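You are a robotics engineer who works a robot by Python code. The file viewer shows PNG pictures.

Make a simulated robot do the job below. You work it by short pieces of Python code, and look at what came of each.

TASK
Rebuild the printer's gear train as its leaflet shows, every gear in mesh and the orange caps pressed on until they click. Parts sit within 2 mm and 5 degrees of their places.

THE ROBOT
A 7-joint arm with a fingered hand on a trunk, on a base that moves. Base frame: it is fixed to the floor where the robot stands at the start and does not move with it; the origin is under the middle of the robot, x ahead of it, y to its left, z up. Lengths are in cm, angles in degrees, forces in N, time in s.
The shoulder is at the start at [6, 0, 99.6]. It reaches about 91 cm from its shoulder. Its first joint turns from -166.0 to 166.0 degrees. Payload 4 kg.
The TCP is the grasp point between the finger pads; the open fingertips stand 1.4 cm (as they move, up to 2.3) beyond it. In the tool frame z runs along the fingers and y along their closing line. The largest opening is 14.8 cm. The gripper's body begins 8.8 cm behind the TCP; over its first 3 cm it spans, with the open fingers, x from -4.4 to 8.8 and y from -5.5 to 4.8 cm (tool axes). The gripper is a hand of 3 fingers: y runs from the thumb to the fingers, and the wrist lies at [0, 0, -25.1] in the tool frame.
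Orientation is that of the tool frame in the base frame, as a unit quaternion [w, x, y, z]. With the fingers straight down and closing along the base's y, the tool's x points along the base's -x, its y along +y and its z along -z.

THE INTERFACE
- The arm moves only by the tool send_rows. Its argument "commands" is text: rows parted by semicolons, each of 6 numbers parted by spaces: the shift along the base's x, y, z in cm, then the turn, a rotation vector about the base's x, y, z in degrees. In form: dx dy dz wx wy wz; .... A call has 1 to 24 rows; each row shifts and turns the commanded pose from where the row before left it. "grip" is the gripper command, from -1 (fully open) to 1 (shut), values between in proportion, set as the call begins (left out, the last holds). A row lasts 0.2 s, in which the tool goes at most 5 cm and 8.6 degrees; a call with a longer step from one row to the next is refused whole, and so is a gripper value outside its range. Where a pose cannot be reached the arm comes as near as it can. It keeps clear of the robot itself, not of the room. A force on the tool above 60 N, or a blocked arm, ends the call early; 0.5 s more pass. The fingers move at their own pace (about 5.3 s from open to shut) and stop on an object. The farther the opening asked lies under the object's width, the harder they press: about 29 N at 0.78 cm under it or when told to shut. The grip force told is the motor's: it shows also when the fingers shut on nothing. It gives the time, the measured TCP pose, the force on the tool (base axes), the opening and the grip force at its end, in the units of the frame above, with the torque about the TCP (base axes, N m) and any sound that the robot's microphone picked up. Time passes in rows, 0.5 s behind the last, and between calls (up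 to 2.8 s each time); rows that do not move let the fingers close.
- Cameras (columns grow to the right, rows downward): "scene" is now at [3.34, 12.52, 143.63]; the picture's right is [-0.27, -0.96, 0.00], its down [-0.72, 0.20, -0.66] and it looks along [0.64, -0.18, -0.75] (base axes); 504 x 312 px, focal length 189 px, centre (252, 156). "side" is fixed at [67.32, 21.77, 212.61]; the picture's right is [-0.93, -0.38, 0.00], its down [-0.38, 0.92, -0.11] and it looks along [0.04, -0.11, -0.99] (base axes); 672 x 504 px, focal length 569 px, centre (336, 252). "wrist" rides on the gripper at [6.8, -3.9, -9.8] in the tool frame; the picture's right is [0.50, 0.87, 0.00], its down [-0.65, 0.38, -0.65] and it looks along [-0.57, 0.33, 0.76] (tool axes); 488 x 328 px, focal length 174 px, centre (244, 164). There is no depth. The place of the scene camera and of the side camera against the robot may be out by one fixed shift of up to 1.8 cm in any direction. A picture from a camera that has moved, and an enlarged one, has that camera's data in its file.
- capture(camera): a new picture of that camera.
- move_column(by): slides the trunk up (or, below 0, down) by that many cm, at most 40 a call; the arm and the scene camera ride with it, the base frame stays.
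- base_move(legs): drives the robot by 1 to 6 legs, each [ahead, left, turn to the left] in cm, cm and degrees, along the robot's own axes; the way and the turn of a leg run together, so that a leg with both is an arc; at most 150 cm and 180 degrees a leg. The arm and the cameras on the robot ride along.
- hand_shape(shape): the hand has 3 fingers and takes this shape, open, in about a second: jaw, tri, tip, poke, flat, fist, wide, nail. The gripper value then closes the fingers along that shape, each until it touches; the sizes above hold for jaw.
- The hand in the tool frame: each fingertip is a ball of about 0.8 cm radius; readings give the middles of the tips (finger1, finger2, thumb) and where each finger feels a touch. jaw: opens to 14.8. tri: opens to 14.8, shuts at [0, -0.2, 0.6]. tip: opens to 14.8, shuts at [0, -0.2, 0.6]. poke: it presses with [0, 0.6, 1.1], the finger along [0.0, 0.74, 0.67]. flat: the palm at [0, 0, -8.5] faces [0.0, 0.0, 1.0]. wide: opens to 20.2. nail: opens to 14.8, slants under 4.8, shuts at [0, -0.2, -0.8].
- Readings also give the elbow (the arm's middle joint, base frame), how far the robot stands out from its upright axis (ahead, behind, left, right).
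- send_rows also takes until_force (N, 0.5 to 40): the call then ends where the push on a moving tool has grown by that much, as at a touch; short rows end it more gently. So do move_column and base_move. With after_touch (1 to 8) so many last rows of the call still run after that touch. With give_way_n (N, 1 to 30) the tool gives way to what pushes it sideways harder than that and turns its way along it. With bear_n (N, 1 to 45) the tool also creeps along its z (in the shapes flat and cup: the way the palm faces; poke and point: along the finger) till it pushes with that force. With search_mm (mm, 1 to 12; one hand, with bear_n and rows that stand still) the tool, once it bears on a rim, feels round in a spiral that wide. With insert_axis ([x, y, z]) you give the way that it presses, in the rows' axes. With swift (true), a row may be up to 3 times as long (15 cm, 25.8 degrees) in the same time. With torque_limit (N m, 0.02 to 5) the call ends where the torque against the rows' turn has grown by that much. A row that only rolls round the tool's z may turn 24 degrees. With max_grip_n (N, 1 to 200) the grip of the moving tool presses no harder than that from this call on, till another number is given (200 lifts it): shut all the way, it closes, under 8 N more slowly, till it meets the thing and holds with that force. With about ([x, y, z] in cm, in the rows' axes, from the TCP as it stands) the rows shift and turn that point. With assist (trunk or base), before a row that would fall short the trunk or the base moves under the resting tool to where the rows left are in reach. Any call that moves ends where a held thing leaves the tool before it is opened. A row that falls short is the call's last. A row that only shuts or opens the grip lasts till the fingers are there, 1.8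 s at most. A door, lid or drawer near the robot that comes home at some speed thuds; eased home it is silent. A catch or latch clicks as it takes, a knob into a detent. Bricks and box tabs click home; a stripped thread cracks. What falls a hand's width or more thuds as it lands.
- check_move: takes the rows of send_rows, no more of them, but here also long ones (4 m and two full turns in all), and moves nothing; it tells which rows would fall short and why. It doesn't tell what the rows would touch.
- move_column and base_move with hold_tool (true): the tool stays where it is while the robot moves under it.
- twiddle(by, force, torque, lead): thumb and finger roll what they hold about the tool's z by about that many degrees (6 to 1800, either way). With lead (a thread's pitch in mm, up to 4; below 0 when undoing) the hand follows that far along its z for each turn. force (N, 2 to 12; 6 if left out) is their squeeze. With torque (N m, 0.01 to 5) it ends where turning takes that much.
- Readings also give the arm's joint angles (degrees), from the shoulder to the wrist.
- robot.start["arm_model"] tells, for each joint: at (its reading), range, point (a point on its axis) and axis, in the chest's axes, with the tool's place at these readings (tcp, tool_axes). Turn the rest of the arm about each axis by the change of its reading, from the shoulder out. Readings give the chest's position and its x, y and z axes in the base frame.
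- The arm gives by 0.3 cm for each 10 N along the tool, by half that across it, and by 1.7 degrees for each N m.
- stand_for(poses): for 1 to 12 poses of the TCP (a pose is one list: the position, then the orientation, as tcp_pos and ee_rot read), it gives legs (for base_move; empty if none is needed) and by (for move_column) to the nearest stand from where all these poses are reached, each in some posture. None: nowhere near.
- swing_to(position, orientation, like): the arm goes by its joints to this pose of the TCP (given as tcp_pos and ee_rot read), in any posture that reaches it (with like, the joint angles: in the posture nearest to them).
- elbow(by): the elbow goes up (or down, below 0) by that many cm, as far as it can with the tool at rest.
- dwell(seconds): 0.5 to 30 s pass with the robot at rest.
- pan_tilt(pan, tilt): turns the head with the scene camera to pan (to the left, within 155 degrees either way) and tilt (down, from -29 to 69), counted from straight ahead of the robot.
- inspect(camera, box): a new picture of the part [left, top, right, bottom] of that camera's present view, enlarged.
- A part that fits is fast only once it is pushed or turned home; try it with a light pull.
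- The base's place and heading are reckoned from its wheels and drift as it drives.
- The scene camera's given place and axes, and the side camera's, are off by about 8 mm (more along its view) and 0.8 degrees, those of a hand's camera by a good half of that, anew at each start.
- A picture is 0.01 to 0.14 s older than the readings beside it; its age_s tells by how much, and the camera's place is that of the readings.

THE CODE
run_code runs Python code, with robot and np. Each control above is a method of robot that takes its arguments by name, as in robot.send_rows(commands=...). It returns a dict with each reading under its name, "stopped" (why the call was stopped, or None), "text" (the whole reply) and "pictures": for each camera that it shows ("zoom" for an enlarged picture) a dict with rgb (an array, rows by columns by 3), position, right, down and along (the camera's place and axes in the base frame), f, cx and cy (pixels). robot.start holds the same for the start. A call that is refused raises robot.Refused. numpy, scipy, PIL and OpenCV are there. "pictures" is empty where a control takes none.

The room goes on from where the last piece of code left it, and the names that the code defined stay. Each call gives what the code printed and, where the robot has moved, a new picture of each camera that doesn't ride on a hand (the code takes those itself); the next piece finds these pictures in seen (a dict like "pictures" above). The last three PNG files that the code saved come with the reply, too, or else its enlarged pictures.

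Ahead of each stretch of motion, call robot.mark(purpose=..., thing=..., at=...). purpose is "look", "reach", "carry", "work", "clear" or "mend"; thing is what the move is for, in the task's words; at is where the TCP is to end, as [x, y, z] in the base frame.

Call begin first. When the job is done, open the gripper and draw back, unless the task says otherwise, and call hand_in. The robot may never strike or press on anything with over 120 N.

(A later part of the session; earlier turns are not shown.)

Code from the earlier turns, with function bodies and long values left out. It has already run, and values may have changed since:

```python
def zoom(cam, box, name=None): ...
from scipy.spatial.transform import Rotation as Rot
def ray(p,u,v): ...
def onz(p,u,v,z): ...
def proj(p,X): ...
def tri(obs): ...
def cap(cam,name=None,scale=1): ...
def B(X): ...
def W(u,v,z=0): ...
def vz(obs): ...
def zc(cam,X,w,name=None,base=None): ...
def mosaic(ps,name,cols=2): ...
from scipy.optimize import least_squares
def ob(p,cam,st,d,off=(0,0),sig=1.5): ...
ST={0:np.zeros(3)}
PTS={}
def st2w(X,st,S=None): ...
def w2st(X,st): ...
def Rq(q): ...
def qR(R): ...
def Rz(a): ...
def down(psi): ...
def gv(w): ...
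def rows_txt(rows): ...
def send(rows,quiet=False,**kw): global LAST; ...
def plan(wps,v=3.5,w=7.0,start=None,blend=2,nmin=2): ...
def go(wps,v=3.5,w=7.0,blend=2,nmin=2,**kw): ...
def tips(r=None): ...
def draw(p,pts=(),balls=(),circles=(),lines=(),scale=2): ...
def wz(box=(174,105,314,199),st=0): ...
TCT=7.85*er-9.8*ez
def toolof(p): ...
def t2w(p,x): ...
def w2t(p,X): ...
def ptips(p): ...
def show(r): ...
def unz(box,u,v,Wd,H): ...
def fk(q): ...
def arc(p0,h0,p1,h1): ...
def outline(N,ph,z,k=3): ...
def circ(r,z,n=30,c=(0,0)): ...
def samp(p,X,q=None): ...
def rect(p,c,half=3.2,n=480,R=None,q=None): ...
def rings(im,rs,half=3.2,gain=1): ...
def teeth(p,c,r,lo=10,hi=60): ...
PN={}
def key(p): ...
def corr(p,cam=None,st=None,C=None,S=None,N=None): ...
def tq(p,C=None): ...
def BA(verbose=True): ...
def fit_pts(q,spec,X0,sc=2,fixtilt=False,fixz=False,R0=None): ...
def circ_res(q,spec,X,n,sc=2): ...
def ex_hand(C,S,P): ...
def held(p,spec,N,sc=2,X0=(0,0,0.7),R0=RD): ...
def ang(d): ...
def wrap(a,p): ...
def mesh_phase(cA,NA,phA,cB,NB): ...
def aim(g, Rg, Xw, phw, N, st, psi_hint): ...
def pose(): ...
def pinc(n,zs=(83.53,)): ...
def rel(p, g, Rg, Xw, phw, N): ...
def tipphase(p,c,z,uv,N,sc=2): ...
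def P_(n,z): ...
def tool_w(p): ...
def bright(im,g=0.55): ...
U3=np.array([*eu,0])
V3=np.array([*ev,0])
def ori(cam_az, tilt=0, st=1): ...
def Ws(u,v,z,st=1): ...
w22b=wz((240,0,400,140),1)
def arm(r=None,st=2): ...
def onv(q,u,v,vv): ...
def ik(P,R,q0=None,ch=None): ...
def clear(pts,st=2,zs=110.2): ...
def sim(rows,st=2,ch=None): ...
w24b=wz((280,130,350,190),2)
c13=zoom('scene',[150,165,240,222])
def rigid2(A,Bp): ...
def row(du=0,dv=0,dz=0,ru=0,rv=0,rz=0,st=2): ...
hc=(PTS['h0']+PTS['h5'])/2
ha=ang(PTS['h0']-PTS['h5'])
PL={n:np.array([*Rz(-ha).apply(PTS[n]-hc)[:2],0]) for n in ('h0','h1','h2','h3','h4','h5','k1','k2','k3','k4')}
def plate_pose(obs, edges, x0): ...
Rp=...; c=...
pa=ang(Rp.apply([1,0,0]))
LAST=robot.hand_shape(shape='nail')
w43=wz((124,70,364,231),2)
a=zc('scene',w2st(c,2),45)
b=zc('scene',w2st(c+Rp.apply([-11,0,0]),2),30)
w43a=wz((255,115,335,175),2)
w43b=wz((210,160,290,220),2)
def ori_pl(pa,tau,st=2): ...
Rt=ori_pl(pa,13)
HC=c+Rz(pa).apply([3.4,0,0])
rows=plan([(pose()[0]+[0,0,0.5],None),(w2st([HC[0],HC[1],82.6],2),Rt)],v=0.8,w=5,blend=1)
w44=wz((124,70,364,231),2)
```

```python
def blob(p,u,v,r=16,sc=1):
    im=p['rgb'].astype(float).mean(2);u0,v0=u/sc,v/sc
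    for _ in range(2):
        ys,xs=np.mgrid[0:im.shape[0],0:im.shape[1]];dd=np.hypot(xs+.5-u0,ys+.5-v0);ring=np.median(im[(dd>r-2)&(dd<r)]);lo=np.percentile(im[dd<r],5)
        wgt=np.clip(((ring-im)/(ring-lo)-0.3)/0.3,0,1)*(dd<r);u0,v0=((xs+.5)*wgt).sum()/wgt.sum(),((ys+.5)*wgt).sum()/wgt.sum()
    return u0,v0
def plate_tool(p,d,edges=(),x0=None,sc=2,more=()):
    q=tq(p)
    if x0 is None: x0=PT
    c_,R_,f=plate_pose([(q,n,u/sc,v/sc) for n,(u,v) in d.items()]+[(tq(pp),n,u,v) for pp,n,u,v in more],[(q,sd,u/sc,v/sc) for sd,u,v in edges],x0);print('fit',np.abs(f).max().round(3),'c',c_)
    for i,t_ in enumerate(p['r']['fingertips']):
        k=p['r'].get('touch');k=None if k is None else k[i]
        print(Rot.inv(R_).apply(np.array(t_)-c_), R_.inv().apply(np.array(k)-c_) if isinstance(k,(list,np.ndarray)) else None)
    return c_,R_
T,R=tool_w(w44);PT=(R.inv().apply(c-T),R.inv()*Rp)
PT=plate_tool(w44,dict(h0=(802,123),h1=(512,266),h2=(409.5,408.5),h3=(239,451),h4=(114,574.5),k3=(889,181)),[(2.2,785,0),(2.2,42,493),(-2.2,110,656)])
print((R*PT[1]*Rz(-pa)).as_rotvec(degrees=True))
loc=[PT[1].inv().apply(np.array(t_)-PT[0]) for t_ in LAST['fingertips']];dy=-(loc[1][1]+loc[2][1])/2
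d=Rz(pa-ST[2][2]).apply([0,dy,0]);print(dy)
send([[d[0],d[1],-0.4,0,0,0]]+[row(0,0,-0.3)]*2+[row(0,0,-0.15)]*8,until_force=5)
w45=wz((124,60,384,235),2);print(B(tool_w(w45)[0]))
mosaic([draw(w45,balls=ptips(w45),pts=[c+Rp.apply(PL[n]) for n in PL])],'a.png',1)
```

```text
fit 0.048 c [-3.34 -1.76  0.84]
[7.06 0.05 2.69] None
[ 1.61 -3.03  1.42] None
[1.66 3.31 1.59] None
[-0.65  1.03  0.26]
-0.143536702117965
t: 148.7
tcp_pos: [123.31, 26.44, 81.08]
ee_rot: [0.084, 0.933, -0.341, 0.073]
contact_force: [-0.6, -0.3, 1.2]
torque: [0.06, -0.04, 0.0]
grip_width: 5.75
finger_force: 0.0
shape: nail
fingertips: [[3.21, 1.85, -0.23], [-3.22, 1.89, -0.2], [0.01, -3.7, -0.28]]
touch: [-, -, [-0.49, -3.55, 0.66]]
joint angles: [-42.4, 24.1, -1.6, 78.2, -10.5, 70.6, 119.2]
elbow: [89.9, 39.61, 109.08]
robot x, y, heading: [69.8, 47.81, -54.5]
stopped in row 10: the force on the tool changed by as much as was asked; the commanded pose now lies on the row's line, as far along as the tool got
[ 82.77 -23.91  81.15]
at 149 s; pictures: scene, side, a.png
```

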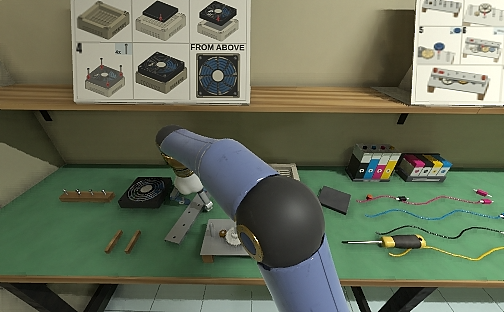

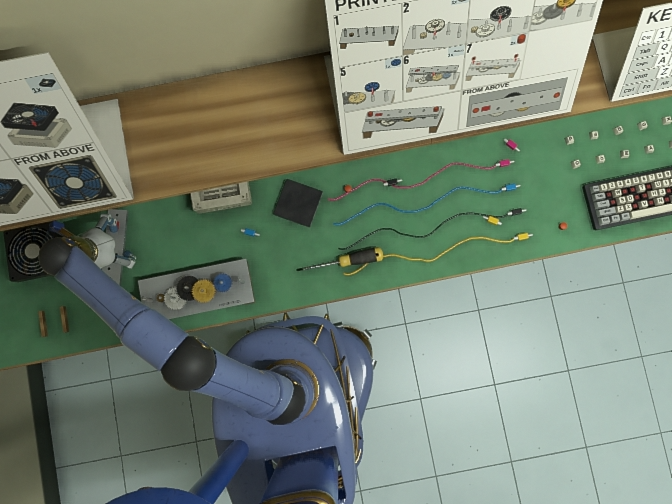

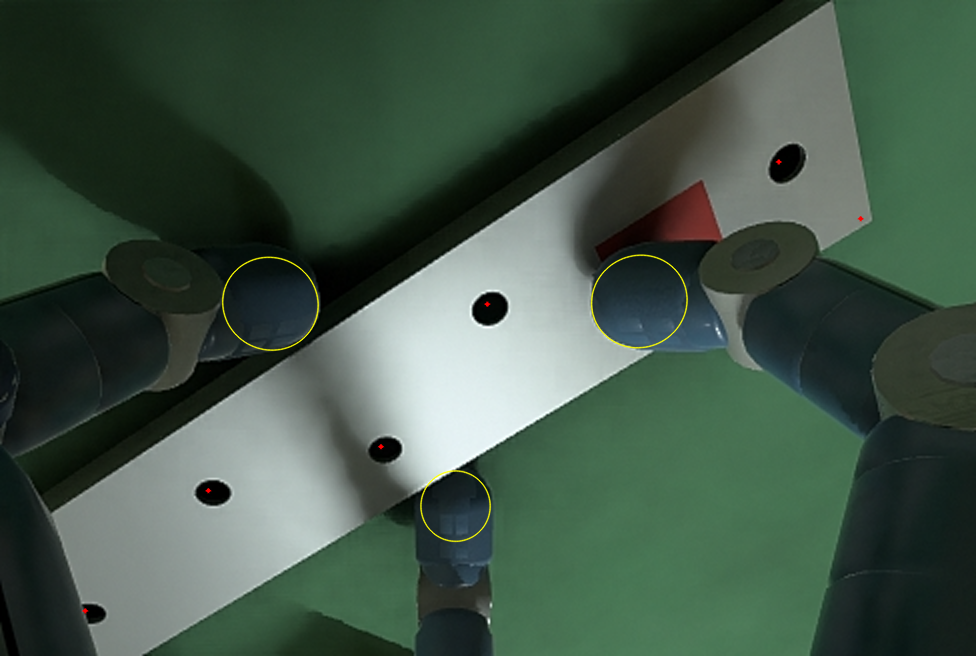

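```python
send([row(0,0,-0.14)]*2)
send([[0]*6]*5,grip=gv(4.6),max_grip_n=7,bear_n=5)
w46=wz((124,50,394,231),2);print(B(tool_w(w46)[0]))
mosaic([draw(w46,balls=ptips(w46))],'a.png',1)
```

```text
t: 149.3
tcp_pos: [123.29, 26.44, 81.05]
ee_rot: [0.084, 0.934, -0.34, 0.076]
contact_force: [2.2, -0.2, 7.5]
torque: [0.21, -0.08, -0.06]
grip_width: 5.75
finger_force: 0.1
shape: nail
fingertips: [[3.21, 1.85, -0.23], [-3.18, 1.86, -0.31], [-0.02, -3.76, -0.3]]
touch: [-, [-3.19, 1.32, 0.68], [-0.44, -3.52, 0.63]]
joint angles: [-42.3, 24.0, -1.6, 78.5, -10.4, 70.2, 119.2]
elbow: [89.55, 39.41, 108.96]
robot x, y, heading: [69.8, 47.81, -54.5]
t: 151.3
tcp_pos: [123.3, 26.35, 80.53]
ee_rot: [0.085, 0.934, -0.34, 0.073]
contact_force: [-0.1, -0.5, 4.4]
mean force: [0.66, 0.29, 2.45]
torque: [0.08, -0.02, -0.05]
grip_width: 4.66
finger_force: 0.6
shape: nail
fingertips: [[2.35, 1.47, -0.94], [-2.64, 1.67, -0.82], [0.01, -3.32, -0.68]]
touch: [-, [-2.44, 1.16, -0.74], [-0.39, -2.82, -0.25]]
joint angles: [-42.3, 24.3, -1.7, 79.0, -10.5, 69.5, 119.3]
elbow: [90.14, 39.32, 108.79]
robot x, y, heading: [69.8, 47.81, -54.5]
[ 82.82 -24.03  80.38]
at 151 s; pictures: scene, side, a.png
```

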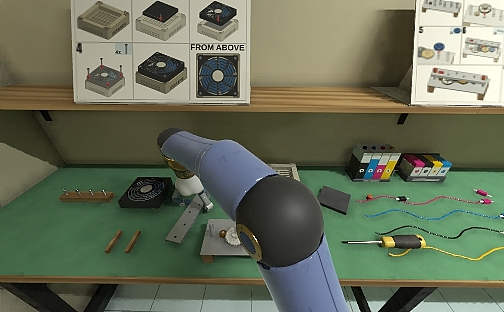

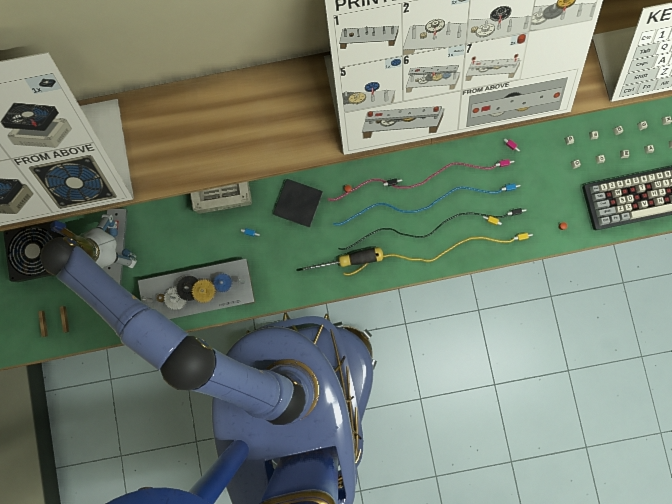

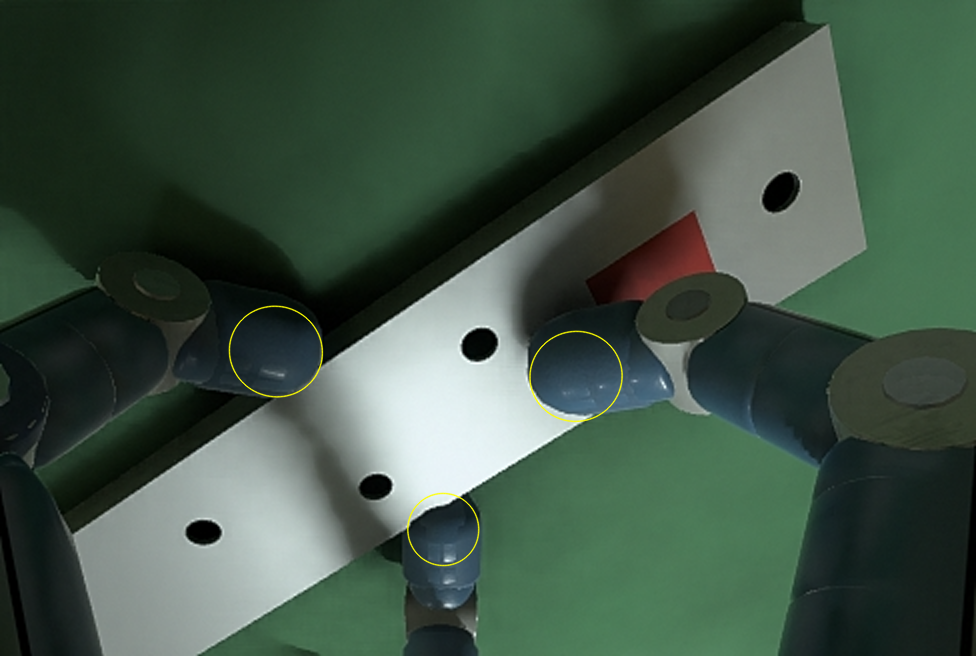

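```python
send([[0]*6]*4,grip=gv(4.1),max_grip_n=6,bear_n=4)
if LAST['finger_force']>2:
    robot.mark(purpose='carry',thing='top plate',at=list(Ws(68.5,-9.2,87,2)))
    send([row(0,0,0.4),row(0,0.1,0.6),row(0,0.2,0.6)])
w47=wz((124,50,394,231),2);print(B(tool_w(w47)[0]))
mosaic([draw(w47,balls=ptips(w47))],'a.png',1)
zoom('scene',[140,175,240,249],'b.png')
```

```text
t: 152.5
tcp_pos: [123.31, 26.36, 80.5]
ee_rot: [0.085, 0.933, -0.341, 0.073]
contact_force: [1.6, -0.4, 3.7]
mean force: [0.82, 0.23, 3.88]
torque: [0.07, -0.01, -0.06]
grip_width: 4.45
finger_force: 6.3
shape: nail
fingertips: [[2.07, 1.09, -0.99], [-2.6, 1.71, -0.79], [0.01, -3.32, -0.68]]
touch: [-, [-2.4, 1.11, -0.38], [-0.43, -2.81, -0.22]]
joint angles: [-42.3, 24.3, -1.7, 79.0, -10.5, 69.5, 119.4]
elbow: [90.03, 39.29, 108.76]
robot x, y, heading: [69.8, 47.82, -54.5]
t: 153.5
tcp_pos: [123.23, 26.55, 81.77]
ee_rot: [0.086, 0.933, -0.34, 0.075]
contact_force: [0.8, 0.1, -1.7]
torque: [-0.04, -0.06, -0.02]
grip_width: 4.46
finger_force: 6.6
shape: nail
fingertips: [[2.06, 1.18, -1.01], [-2.59, 1.58, -0.87], [0.01, -3.32, -0.68]]
touch: [[1.68, 0.5, -0.27], [-2.31, 1.1, -0.49], [-0.37, -2.79, -0.16]]
joint angles: [-42.5, 23.6, -1.7, 77.7, -10.6, 71.5, 119.2]
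elbow: [89.68, 39.43, 108.9]
robot x, y, heading: [69.8, 47.81, -54.5]
[ 82.74 -23.81  81.75]
at 154 s; pictures: scene, side, a.png, b.png
```

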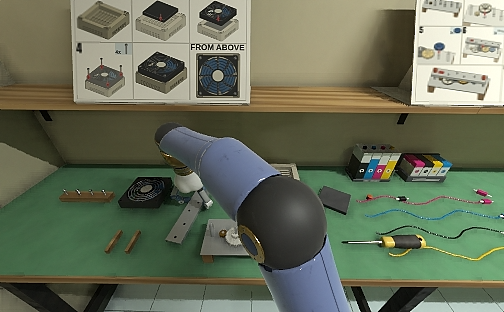

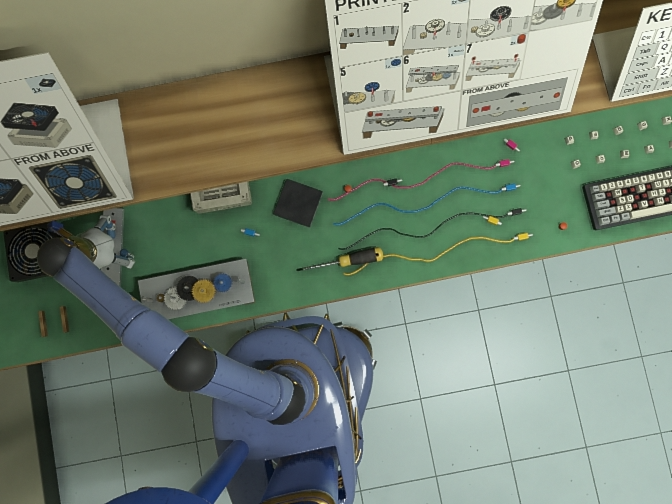

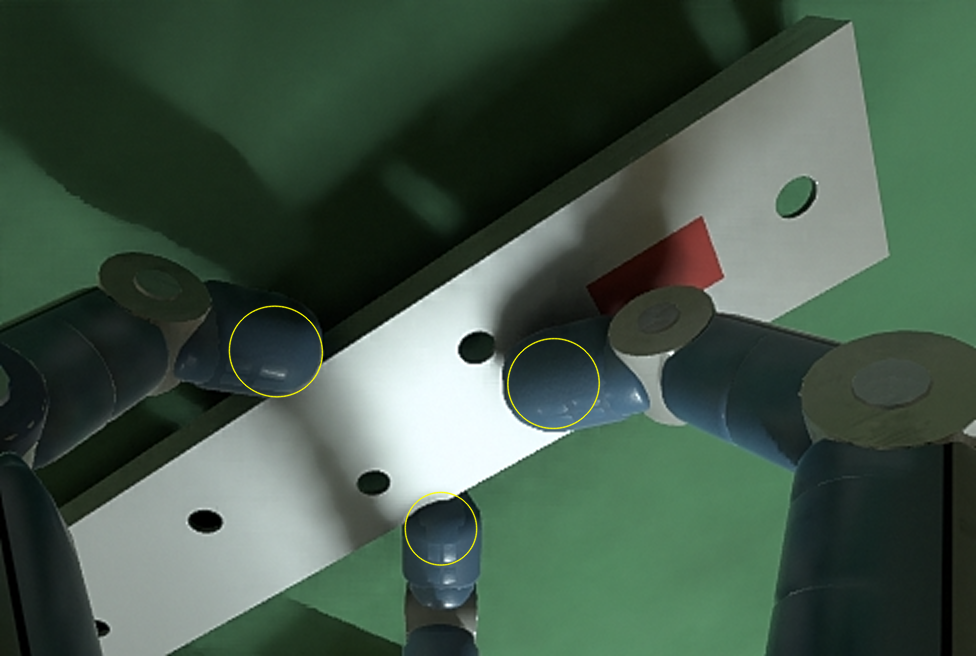

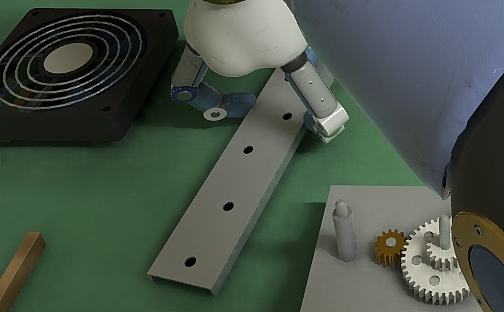

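```python
PT=plate_tool(w47,dict(h0=(797,197),h1=(476.5,347.5),h2=(373.5,482.5),h3=(205.5,521.5),k3=(889,254),k4=(851,21)),[(2.2,69,526),(-2.2,168,656)])
T,R=tool_w(w47)
for n in ('k1','k2','k3','k4'): print(n,B(T+R.apply(PT[0]+PT[1].apply(PL[n]))))
print('tilt (plate axes)',(Rz(-pa)*R*PT[1]).as_rotvec(degrees=True))
pc=(PTS['p0']+PTS['p5'])/2;pang=ang(PTS['p0']-PTS['p5']);print(pc,pang)
def hand_for(cw,a,st=2):
    Rt=Rz(a)*PT[1].inv();return w2st(np.array(cw)-Rt.apply(PT[0]),st),Rz(-ST[st][2])*Rt
wps=[hand_for(W(83.7,-19.8,84.0),pa),hand_for(W(82.5,-15.5,91.6),pa+4),hand_for(W(74,-10.5,91.8),pa+55),hand_for([pc[0],pc[1],91.0],pang)]
rows=plan(wps,v=1.8,w=6.5,blend=1.0);print(len(rows));sim(rows);print(robot.check_move(commands=rows_txt(rows[:24]))['text'])
```

```text
fit 0.063 c [-2.83 -1.61 -0.98]
[ 5.56 -0.18  0.85] [5.02 0.24 0.02]
[ 1.7  -2.71  0.15] [ 1.78 -2.16 -0.22]
[ 1.74  2.84 -0.06] [ 1.73  2.19 -0.59]
k1 [88.42 -9.48 81.03]
k2 [84.16 -8.46 81.03]
k3 [ 78.81 -31.55  82.91]
k4 [ 83.12 -32.6   82.91]
tilt (plate axes) [ 0.06 -4.54  1.81]
[99.8  27.84 88.41] 33.78118125885477
23
min clearance [1.5  3.17] ik err 2.6170408996985563e-10 q [-27.52  -9.04  -1.7  102.49   7.25  82.59  -2.43]
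every row is in reach
fingertips at the last pose, as now bent (base frame): [[104.8, 31.4, 92.1], [103.2, 27.0, 91.2], [100.0, 31.6, 91.1]]
at 154 s; pictures: scene, side
```

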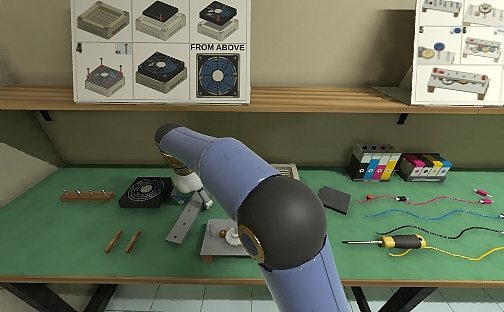

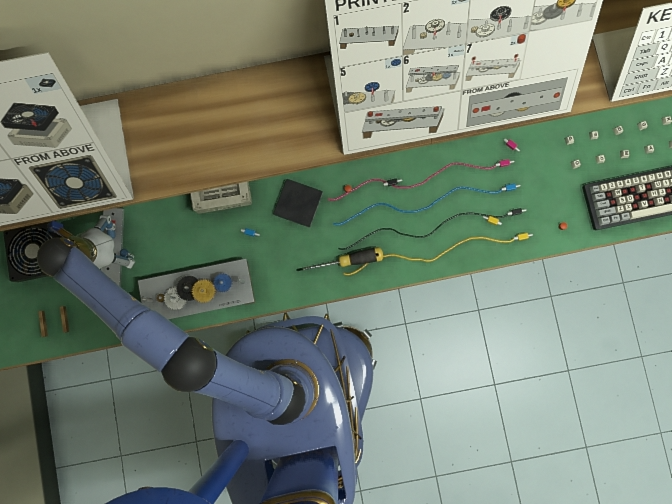

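```python
go(wps[:2],v=1.6,w=3,blend=1.0)
w48=wz((124,50,394,231),2);print(B(tool_w(w48)[0]))
def pl_draw(p,pins=True):
    T,R=tool_w(p);return draw(p,pts=[T+R.apply(PT[0]+PT[1].apply(PL[n])) for n in PL],circles=[(PTS['p%d'%i],0.12) for i in range(6)] if pins else [])
mosaic([pl_draw(w48)],'a.png',1)
```

```text
t: 155.8
tcp_pos: [119.44, 30.02, 91.23]
ee_rot: [0.057, 0.944, -0.323, 0.048]
contact_force: [0.1, -0.4, -2.8]
torque: [-0.01, -0.06, 0.0]
grip_width: 4.63
finger_force: 5.8
shape: nail
fingertips: [[1.91, 1.04, -1.19], [-2.65, 1.67, -0.68], [0.01, -3.32, -0.68]]
touch: [[1.83, 0.73, -0.43], [-2.47, 0.96, -0.5], [-0.38, -2.94, -0.17]]
joint angles: [-42.5, 17.8, 0.0, 68.8, -7.1, 88.6, 115.5]
elbow: [86.67, 40.21, 110.86]
robot x, y, heading: [69.8, 47.81, -54.5]
[ 81.66 -18.8   91.27]
at 156 s; pictures: scene, side, a.png
```

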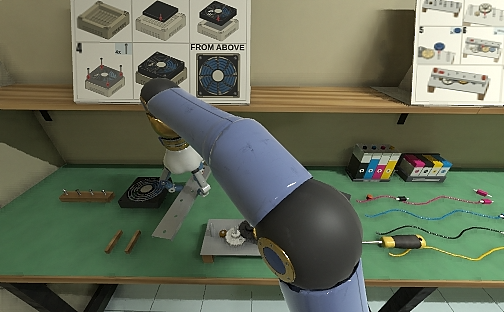

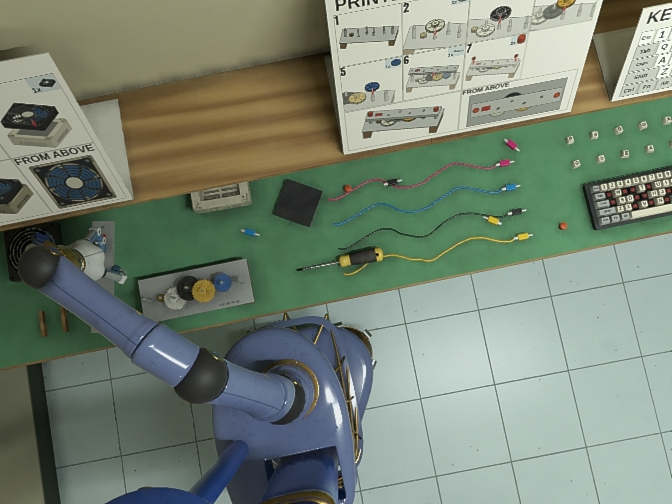

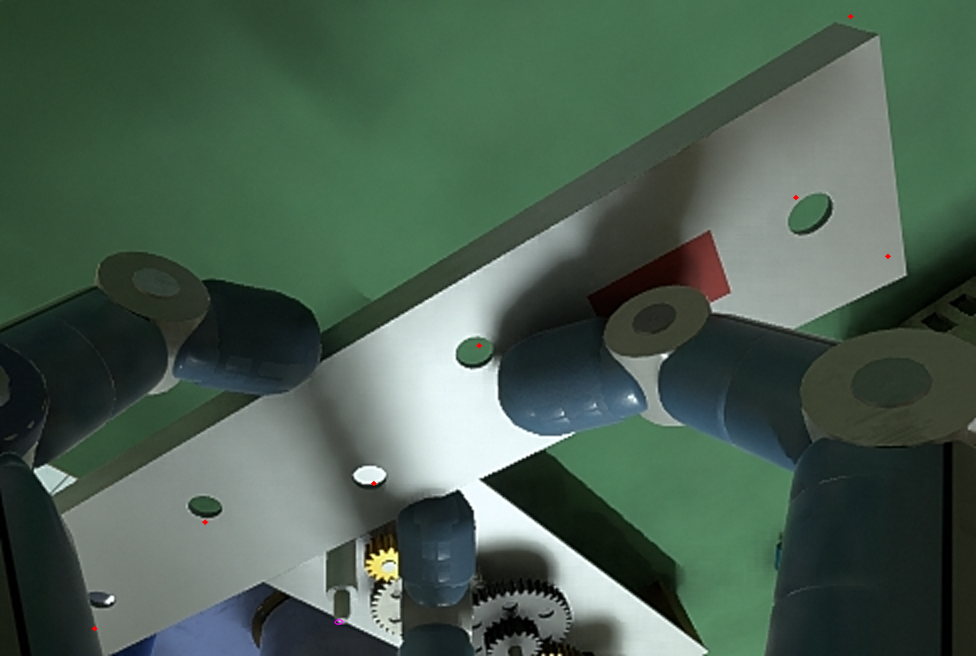

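```python
PT47=PT
PT=plate_tool(w48,dict(h0=(810.5,213.5),h1=(475,352.5),h2=(369.5,476),h3=(205,507),h4=(101,599),k3=(907,274),k4=(879,34)),[(2.2,63,514),(-2.2,106,652)])
T,R=tool_w(w48)
for n in ('k1','k2','k3','k4'): print(n,B(T+R.apply(PT[0]+PT[1].apply(PL[n]))))
print('change',(PT47[1].inv()*PT[1]).as_rotvec(degrees=True))
c15=zoom('scene',[135,165,255,245]);c15['cam']='scene';c15['st']=2
mosaic([draw(c15,pts=[T+R.apply(PT[0]+PT[1].apply(PL[n])) for n in PL]+[PTS['p0'],PTS['c1']])],'a.png',1)
```

```text
fit 0.048 c [-2.92 -1.71 -0.7 ]
[ 5.51 -0.09  0.85] [5.34 0.1  0.06]
[ 1.83 -2.84  0.25] [ 1.67 -2.14  0.02]
[ 1.81  2.8  -0.06] [ 1.68  2.26 -0.55]
k1 [86.87 -4.22 90.54]
k2 [82.57 -3.37 90.34]
k3 [ 78.04 -26.62  92.37]
k4 [ 82.38 -27.5   92.58]
change [ 2.89 -4.8  -0.29]
at 156 s; pictures: a.png
```

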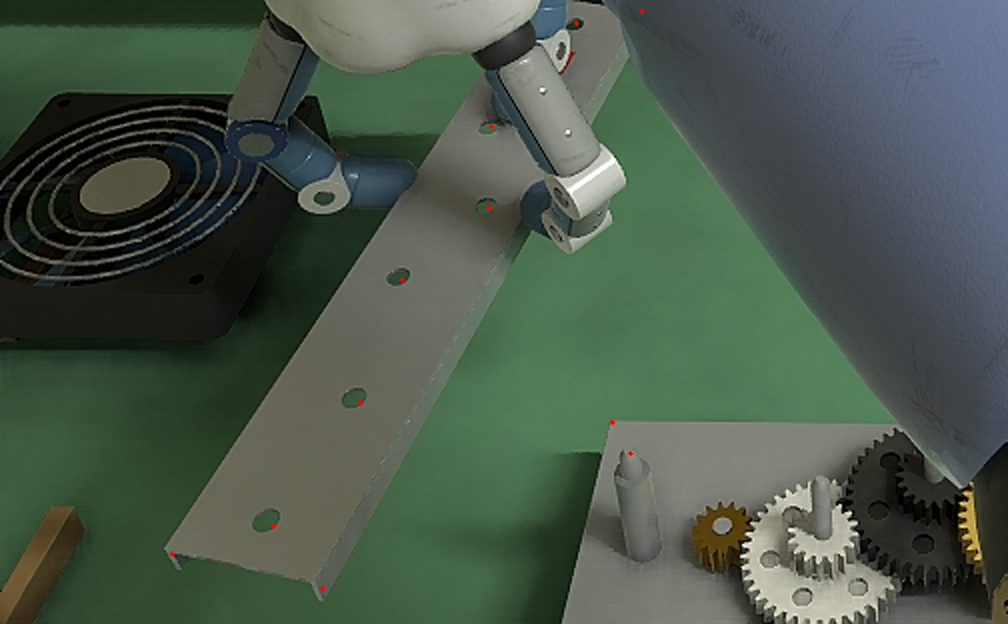

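```python
wps=[hand_for(W(80.5,-13,91.7),pa+20),hand_for(W(72,-10,91.7),pa+66),hand_for([pc[0],pc[1],90.4],pang)]
rows=plan(wps,v=2.2,w=7.6,blend=1.0);print(len(rows));assert sim(rows)>1
send(rows)
w49=wz((124,50,394,231),2);print(B(tool_w(w49)[0]))
mosaic([pl_draw(w49)],'a.png',1)
def views(n='b.png'):
    a=zoom('scene',[195,195,265,238]);b=zoom('scene',[250,195,320,238]);s_=zoom('side',[125,250,265,330])
    for x in (a,b): x['cam']='scene';x['st']=2
    s_['cam']='side';s_['st']=0
    f=cap('wrist');f['cam']='wrist';f['st']=2
    mosaic([a,b,s_,f],n);return a,b,s_,f
c16,c17,s14,w49f=views()
```

```text
15
min clearance [5.45 7.16] ik err 1.380344828981759e-10 q [-30.08  -9.14   0.   103.3    1.6   81.28   1.81]
t: 159.1
tcp_pos: [103.4, 30.05, 89.86]
ee_rot: [0.024, 0.851, 0.524, 0.035]
contact_force: [0.7, 0.0, -1.3]
torque: [0.04, -0.07, 0.0]
grip_width: 4.63
finger_force: 5.5
shape: nail
fingertips: [[1.98, 1.02, -1.14], [-2.65, 1.67, -0.68], [0.05, -3.31, -0.58]]
touch: [[1.92, 0.9, -0.33], [-2.64, 0.98, 0.1], [-0.35, -2.78, 0.05]]
joint angles: [-31.0, -9.0, -0.8, 103.0, 1.6, 81.6, 2.0]
elbow: [71.4, 43.85, 113.49]
robot x, y, heading: [69.8, 47.81, -54.5]
[68.64 -9.45 89.92]
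at 159 s; pictures: scene, side, a.png, b.png
```

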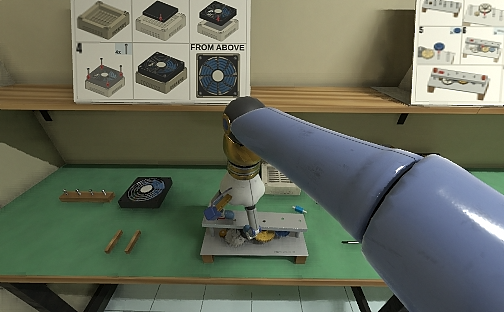

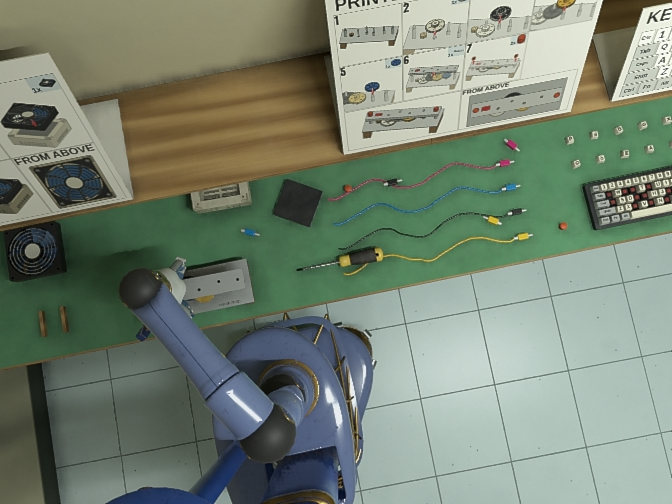

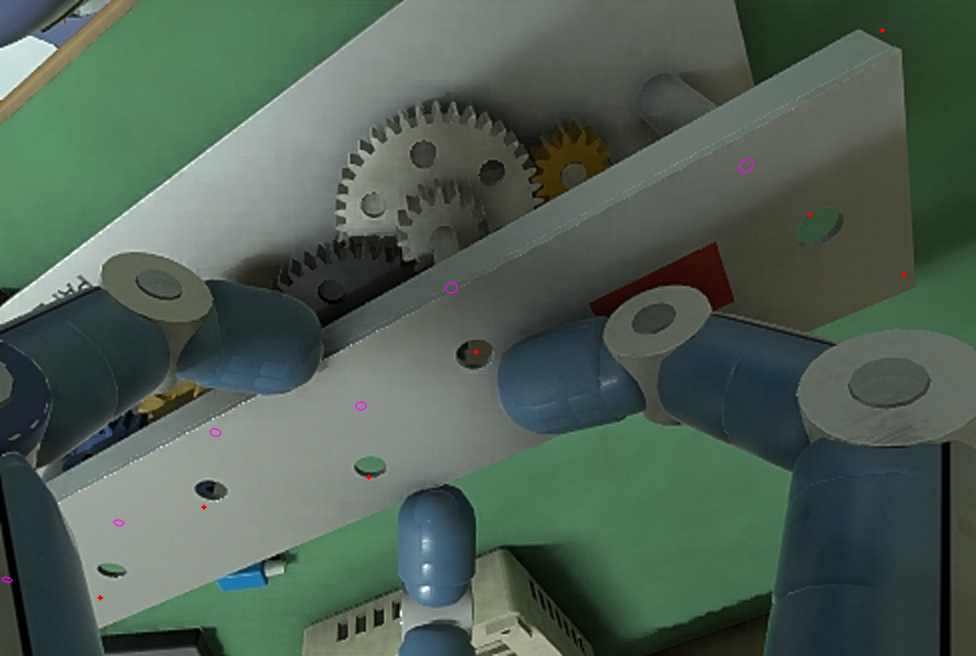

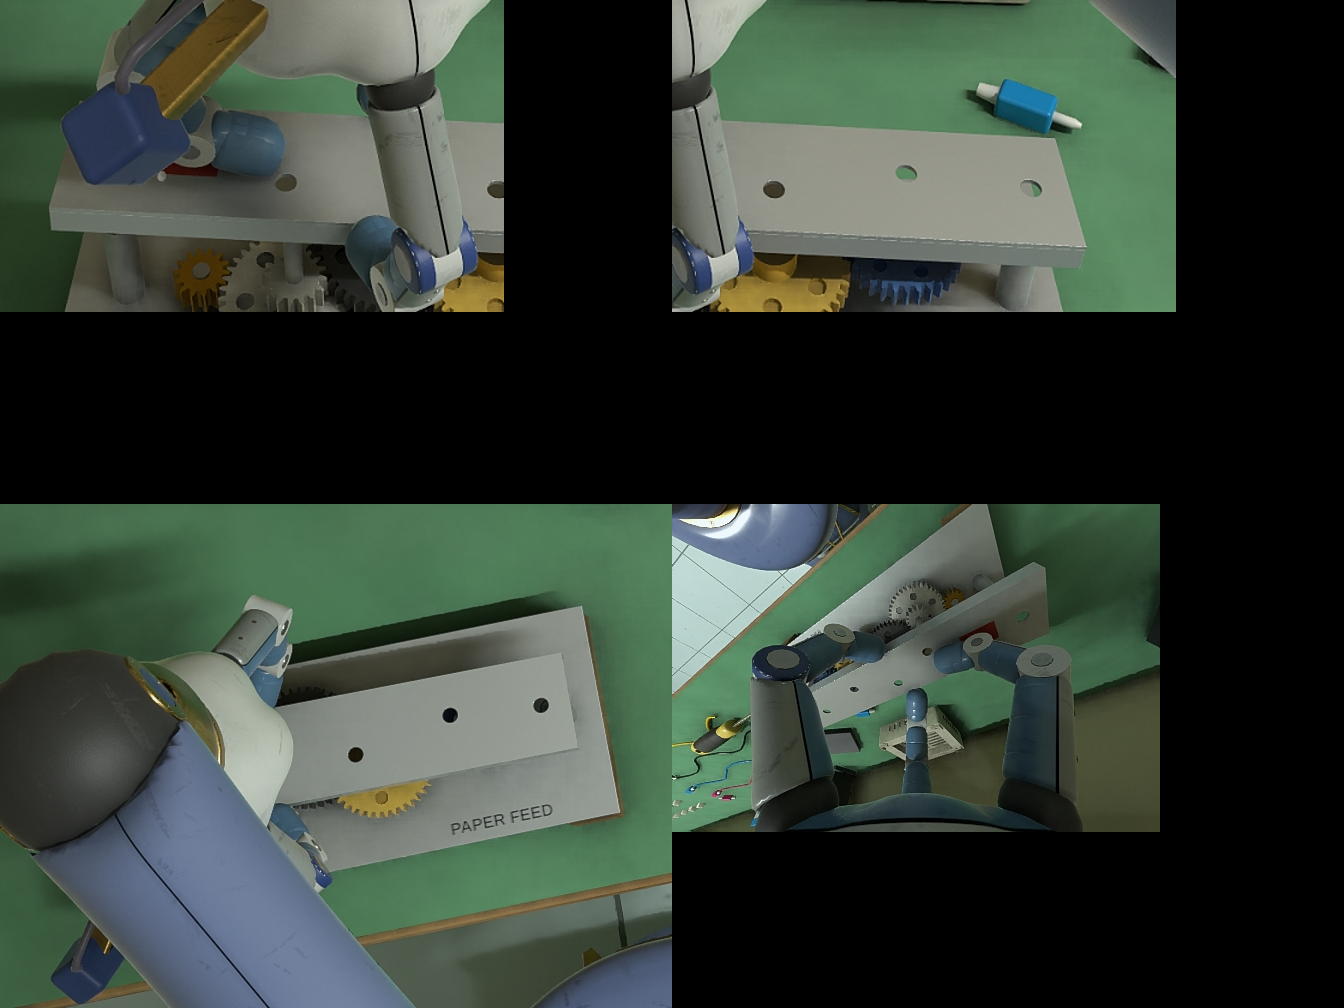

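```python
c18=zoom('scene',[195,225,265,268]);c19=zoom('scene',[250,225,320,268])
w49a=wz((200,60,320,141),2);w49b=wz((130,150,250,231),2)
w49c=wz((290,50,410,150),2)
for x in (c18,c19): x['cam']='scene';x['st']=2
mosaic([c18,c19],'a.png')
mosaic([draw(w49a,pts=[PTS['m']],circles=[(P_('p1',85.5),0.3),(P_('p0',83.53),0.6),(P_('p1',84.6),2.6)],lines=[[PTS['c3'],PTS['c2']*.8+PTS['c3']*.2],[PTS['c2']*.8+PTS['c1']*.2,PTS['c1']]])],'b.png',1)
mosaic([w49b,w49c],'c.png')
```

```text
at 159 s; pictures: a.png, b.png, c.png
```

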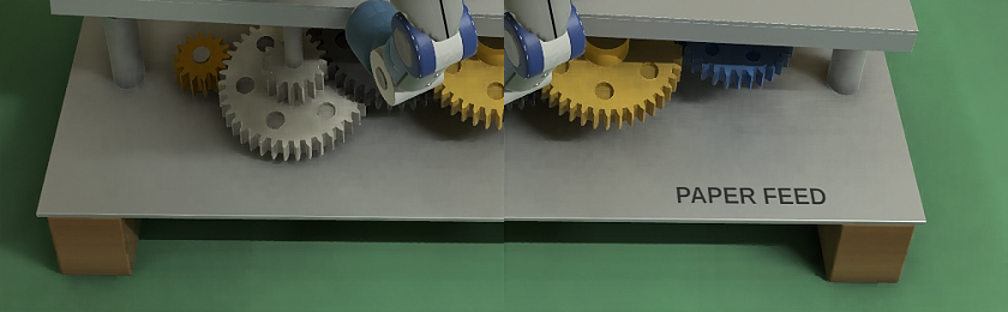

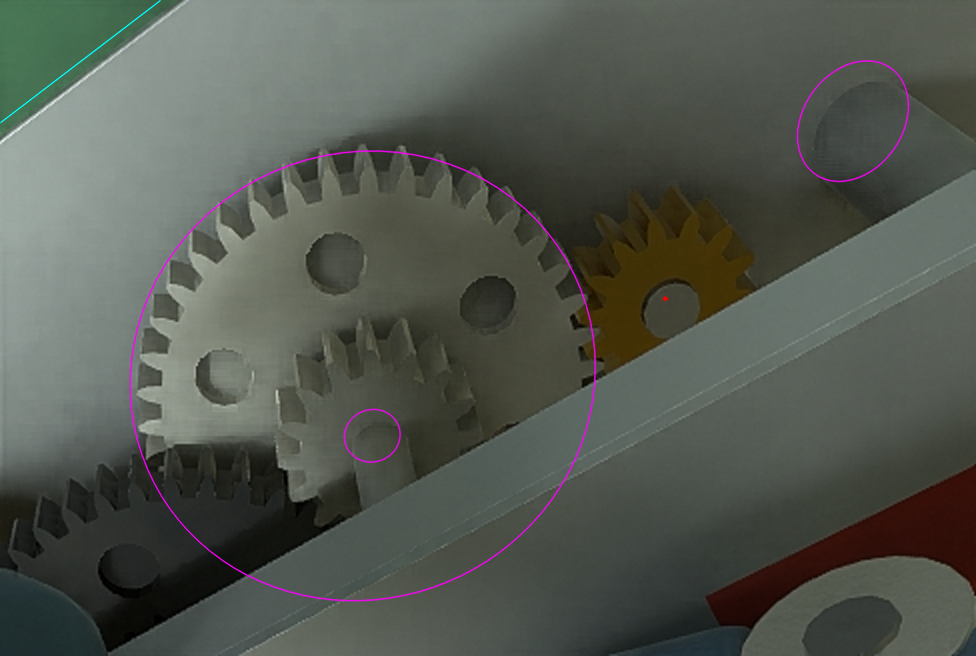

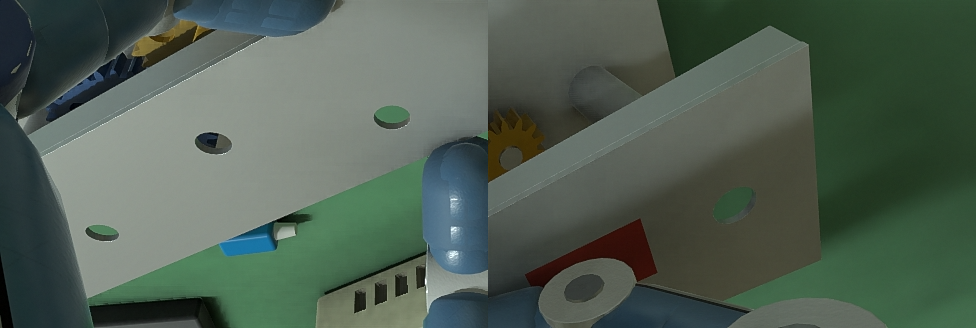

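```python
def joint(pobs,lobs,x0,lines=()):
    cams=['wrist','scene','side'];sg={'wrist':[.1]*3+[.1]*3,'scene':[.3]*3+[.15]*3,'side':[.05]*3+[.001]*3}
    def cq(p,x):
        i=cams.index(p['cam']);return corr(p,N={key(p):x[6+6*i:12+6*i]})
    def res(x):
        R=Rot.from_rotvec(x[3:6],degrees=True)*x0[1];out=[]
        for p,n,u,v in pobs: out+=list(proj(cq(p,x),x[:3]+R.apply(PL[n]))-[u,v])
        for p,X,u,v in lobs: out+=list(proj(cq(p,x),X)-[u,v])
        for p,A,Bq,u,v in lines:
            a,b=proj(cq(p,x),np.array([A,Bq]));e=(b-a)/np.linalg.norm(b-a);out.append(e[0]*(v-a[1])-e[1]*(u-a[0]))
        for i,k in enumerate(cams): out+=list(x[6+6*i:12+6*i]/sg[k])
        return np.array(out)
    so=least_squares(res,np.r_[x0[0],np.zeros(21)],loss='soft_l1',f_scale=1.5);print(np.round(so.fun,1))
    for p in {id(o[0]):o[0] for o in pobs}.values():
        if p['cam']!='side': i=cams.index(p['cam']);PN[key(p)]=so.x[6+6*i:12+6*i]
    return so.x[:3],Rot.from_rotvec(so.x[3:6],degrees=True)*x0[1]
PL.update(k1=np.array([-11.89,2.2,0]),k2=np.array([-11.89,-2.2,0]),k3=np.array([11.89,-2.2,0]),k4=np.array([11.89,2.2,0]))
T,R=tool_w(w49)
po=[(w49,n,u/2,v/2) for n,(u,v) in dict(h1=(475,354)).items()]+[(w49b,'h2',392,117.5),(w49b,'h3',213.5,143.5),(w49b,'h4',102,233),(w49c,'h0',734.5-488,204.5),(w49c,'k3',821.5-488,259),(w49c,'k4',808.5-488,43.5)]
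po+=[(c16,'h1',286,182.5),(c16,'k4',50,206),(c17,'h3',101.5,189.5),(c17,'h4',234.5,173),(c17,'h5',359,188),(c17,'k2',383,138),(c17,'k1',414,247)]
po+=[(s14,n,u,v-504) for n,(u,v) in dict(h3=(356,754.5),h4=(450,715.5),h5=(541.5,705.5),k2=(562,652),k1=(578,748)).items()]
lo=[(w49a,PTS['m'],671.5/2,311/2),(w49a,P_('p1',85.5),380/2,449/2),(w49a,P_('p0',83.53),866/2,137/2),(c18,PTS['c2'],36.5,215),(c18,PTS['m'],201.5,54),(c19,PTS['c3'],926.5-504,222),(s14,PTS['c4'],581,102),(s14,PTS['c3'],619,309)]
cw,Rw=joint(po,lo,(T+R.apply(PT[0]),R*PT[1]),[(w49a,PTS['c3'],PTS['c2']*.8+PTS['c3']*.2,188/2,0),(w49a,PTS['c3'],PTS['c2']*.8+PTS['c3']*.2,0,143/2)])
for i in range(6):
    e=cw+Rw.apply(PL['h%d'%i])-PTS['p%d'%i];print(i,np.array([e@U3,e@V3,e[2]]))
print('tilt',(Rz(-pang)*Rw).as_rotvec(degrees=True))
T,R=tool_w(w49);PT48=PT;PT=(R.inv().apply(cw-T),R.inv()*Rw)
for t_,k in zip(LAST['fingertips'],LAST['touch']): print(PT[1].inv().apply(np.array(t_)-PT[0]),PT[1].inv().apply(np.array(k)-PT[0]))
```

```text
[ 1.3 -0.7  0.3 -0.2 -0.6  0.4  0.7 -0.1 -0.   0.6  0.1  0.3  0.   0.2
 -1.6  0.2 -0.6  1.6  1.8 -0.2  0.4  0.2  0.1  0.2 -0.2  0.4  0.8 -0.4
  0.4  0.4  0.5 -0.1 -0.3  0.  -0.9  0.6  0.2 -0.5  0.8  0.2 -0.1 -0.2
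 -2.8 -0.8  0.5 -1.6 -0.3  0.1 -0.8 -0.3  0.5  0.1 -0.1 -0.5  0.2  0.3
 -0.6 -1.1  0.1  0.9 -0.5 -0.4  0.2  0.5 -0.2  0.5  0.  -0.1  0.5  0.
  0.2  0.   0.  -0. ]
0 [ 0.1  -0.15  2.13]
1 [ 0.16 -0.1   2.09]
2 [ 0.11 -0.09  1.83]
3 [ 0.07 -0.09  1.68]
4 [ 0.1  -0.11  1.35]
5 [ 0.14 -0.07  0.87]
tilt [ 2.12 -3.55 -0.15]
[5.62 0.07 0.84] [5.51 0.07 0.03]
[ 1.87 -2.75  0.62] [ 1.55 -2.21 -0.21]
[1.85 2.88 0.02] [ 1.76  2.17 -0.55]
at 159 s; pictures: none, as the robot has not moved
```

```python
Rg_=Rot.from_rotvec(-0.4*Rz(pang).apply([0,1,0]),degrees=True)*Rz(pang)
dR=Rg_*Rw.inv();cn=np.array([pc[0],pc[1],88.95])
e=np.mean([cn+Rg_.apply(PL['h%d'%i])-PTS['p%d'%i] for i in range(6)],0);cn[:2]-=e[:2]
dT=Rz(-ST[2][2]).apply(cn+dR.apply(T-cw)-T);rv=Rz(-ST[2][2]).apply(dR.as_rotvec(degrees=True));print(dT,rv)
send([[*dT/3,*rv/3]]*3+[row(0,0,-0.2)]*10,until_force=6)
w50=wz((124,50,394,231),2);print(B(tool_w(w50)[0]))
mosaic([pl_draw(w50)],'a.png',1)
c20,c21,s15,w50f=views()
```

```text
[-0.16  0.02 -1.14] [-3.55  1.36  0.15]
t: 162.2
tcp_pos: [103.07, 30.17, 87.24]
ee_rot: [0.045, 0.849, 0.526, 0.007]
contact_force: [-1.9, 0.4, -2.2]
torque: [0.03, -0.06, 0.01]
grip_width: 4.63
finger_force: 5.7
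shape: nail
fingertips: [[1.91, 1.09, -1.15], [-2.65, 1.67, -0.68], [0.05, -3.31, -0.58]]
touch: [[1.82, 0.72, -0.44], [-2.58, 1.02, -0.04], [-0.42, -2.76, -0.02]]
joint angles: [-31.5, -9.5, 1.4, 108.0, -2.3, 76.8, 5.2]
elbow: [71.19, 44.21, 113.4]
robot x, y, heading: [69.8, 47.81, -54.5]
stopped in row 13: the force on the tool changed by as much as was asked; the commanded pose now lies on the row's line, as far along as the tool got
[68.49 -9.29 87.28]
at 162 s; pictures: scene, side, a.png, b.png
```

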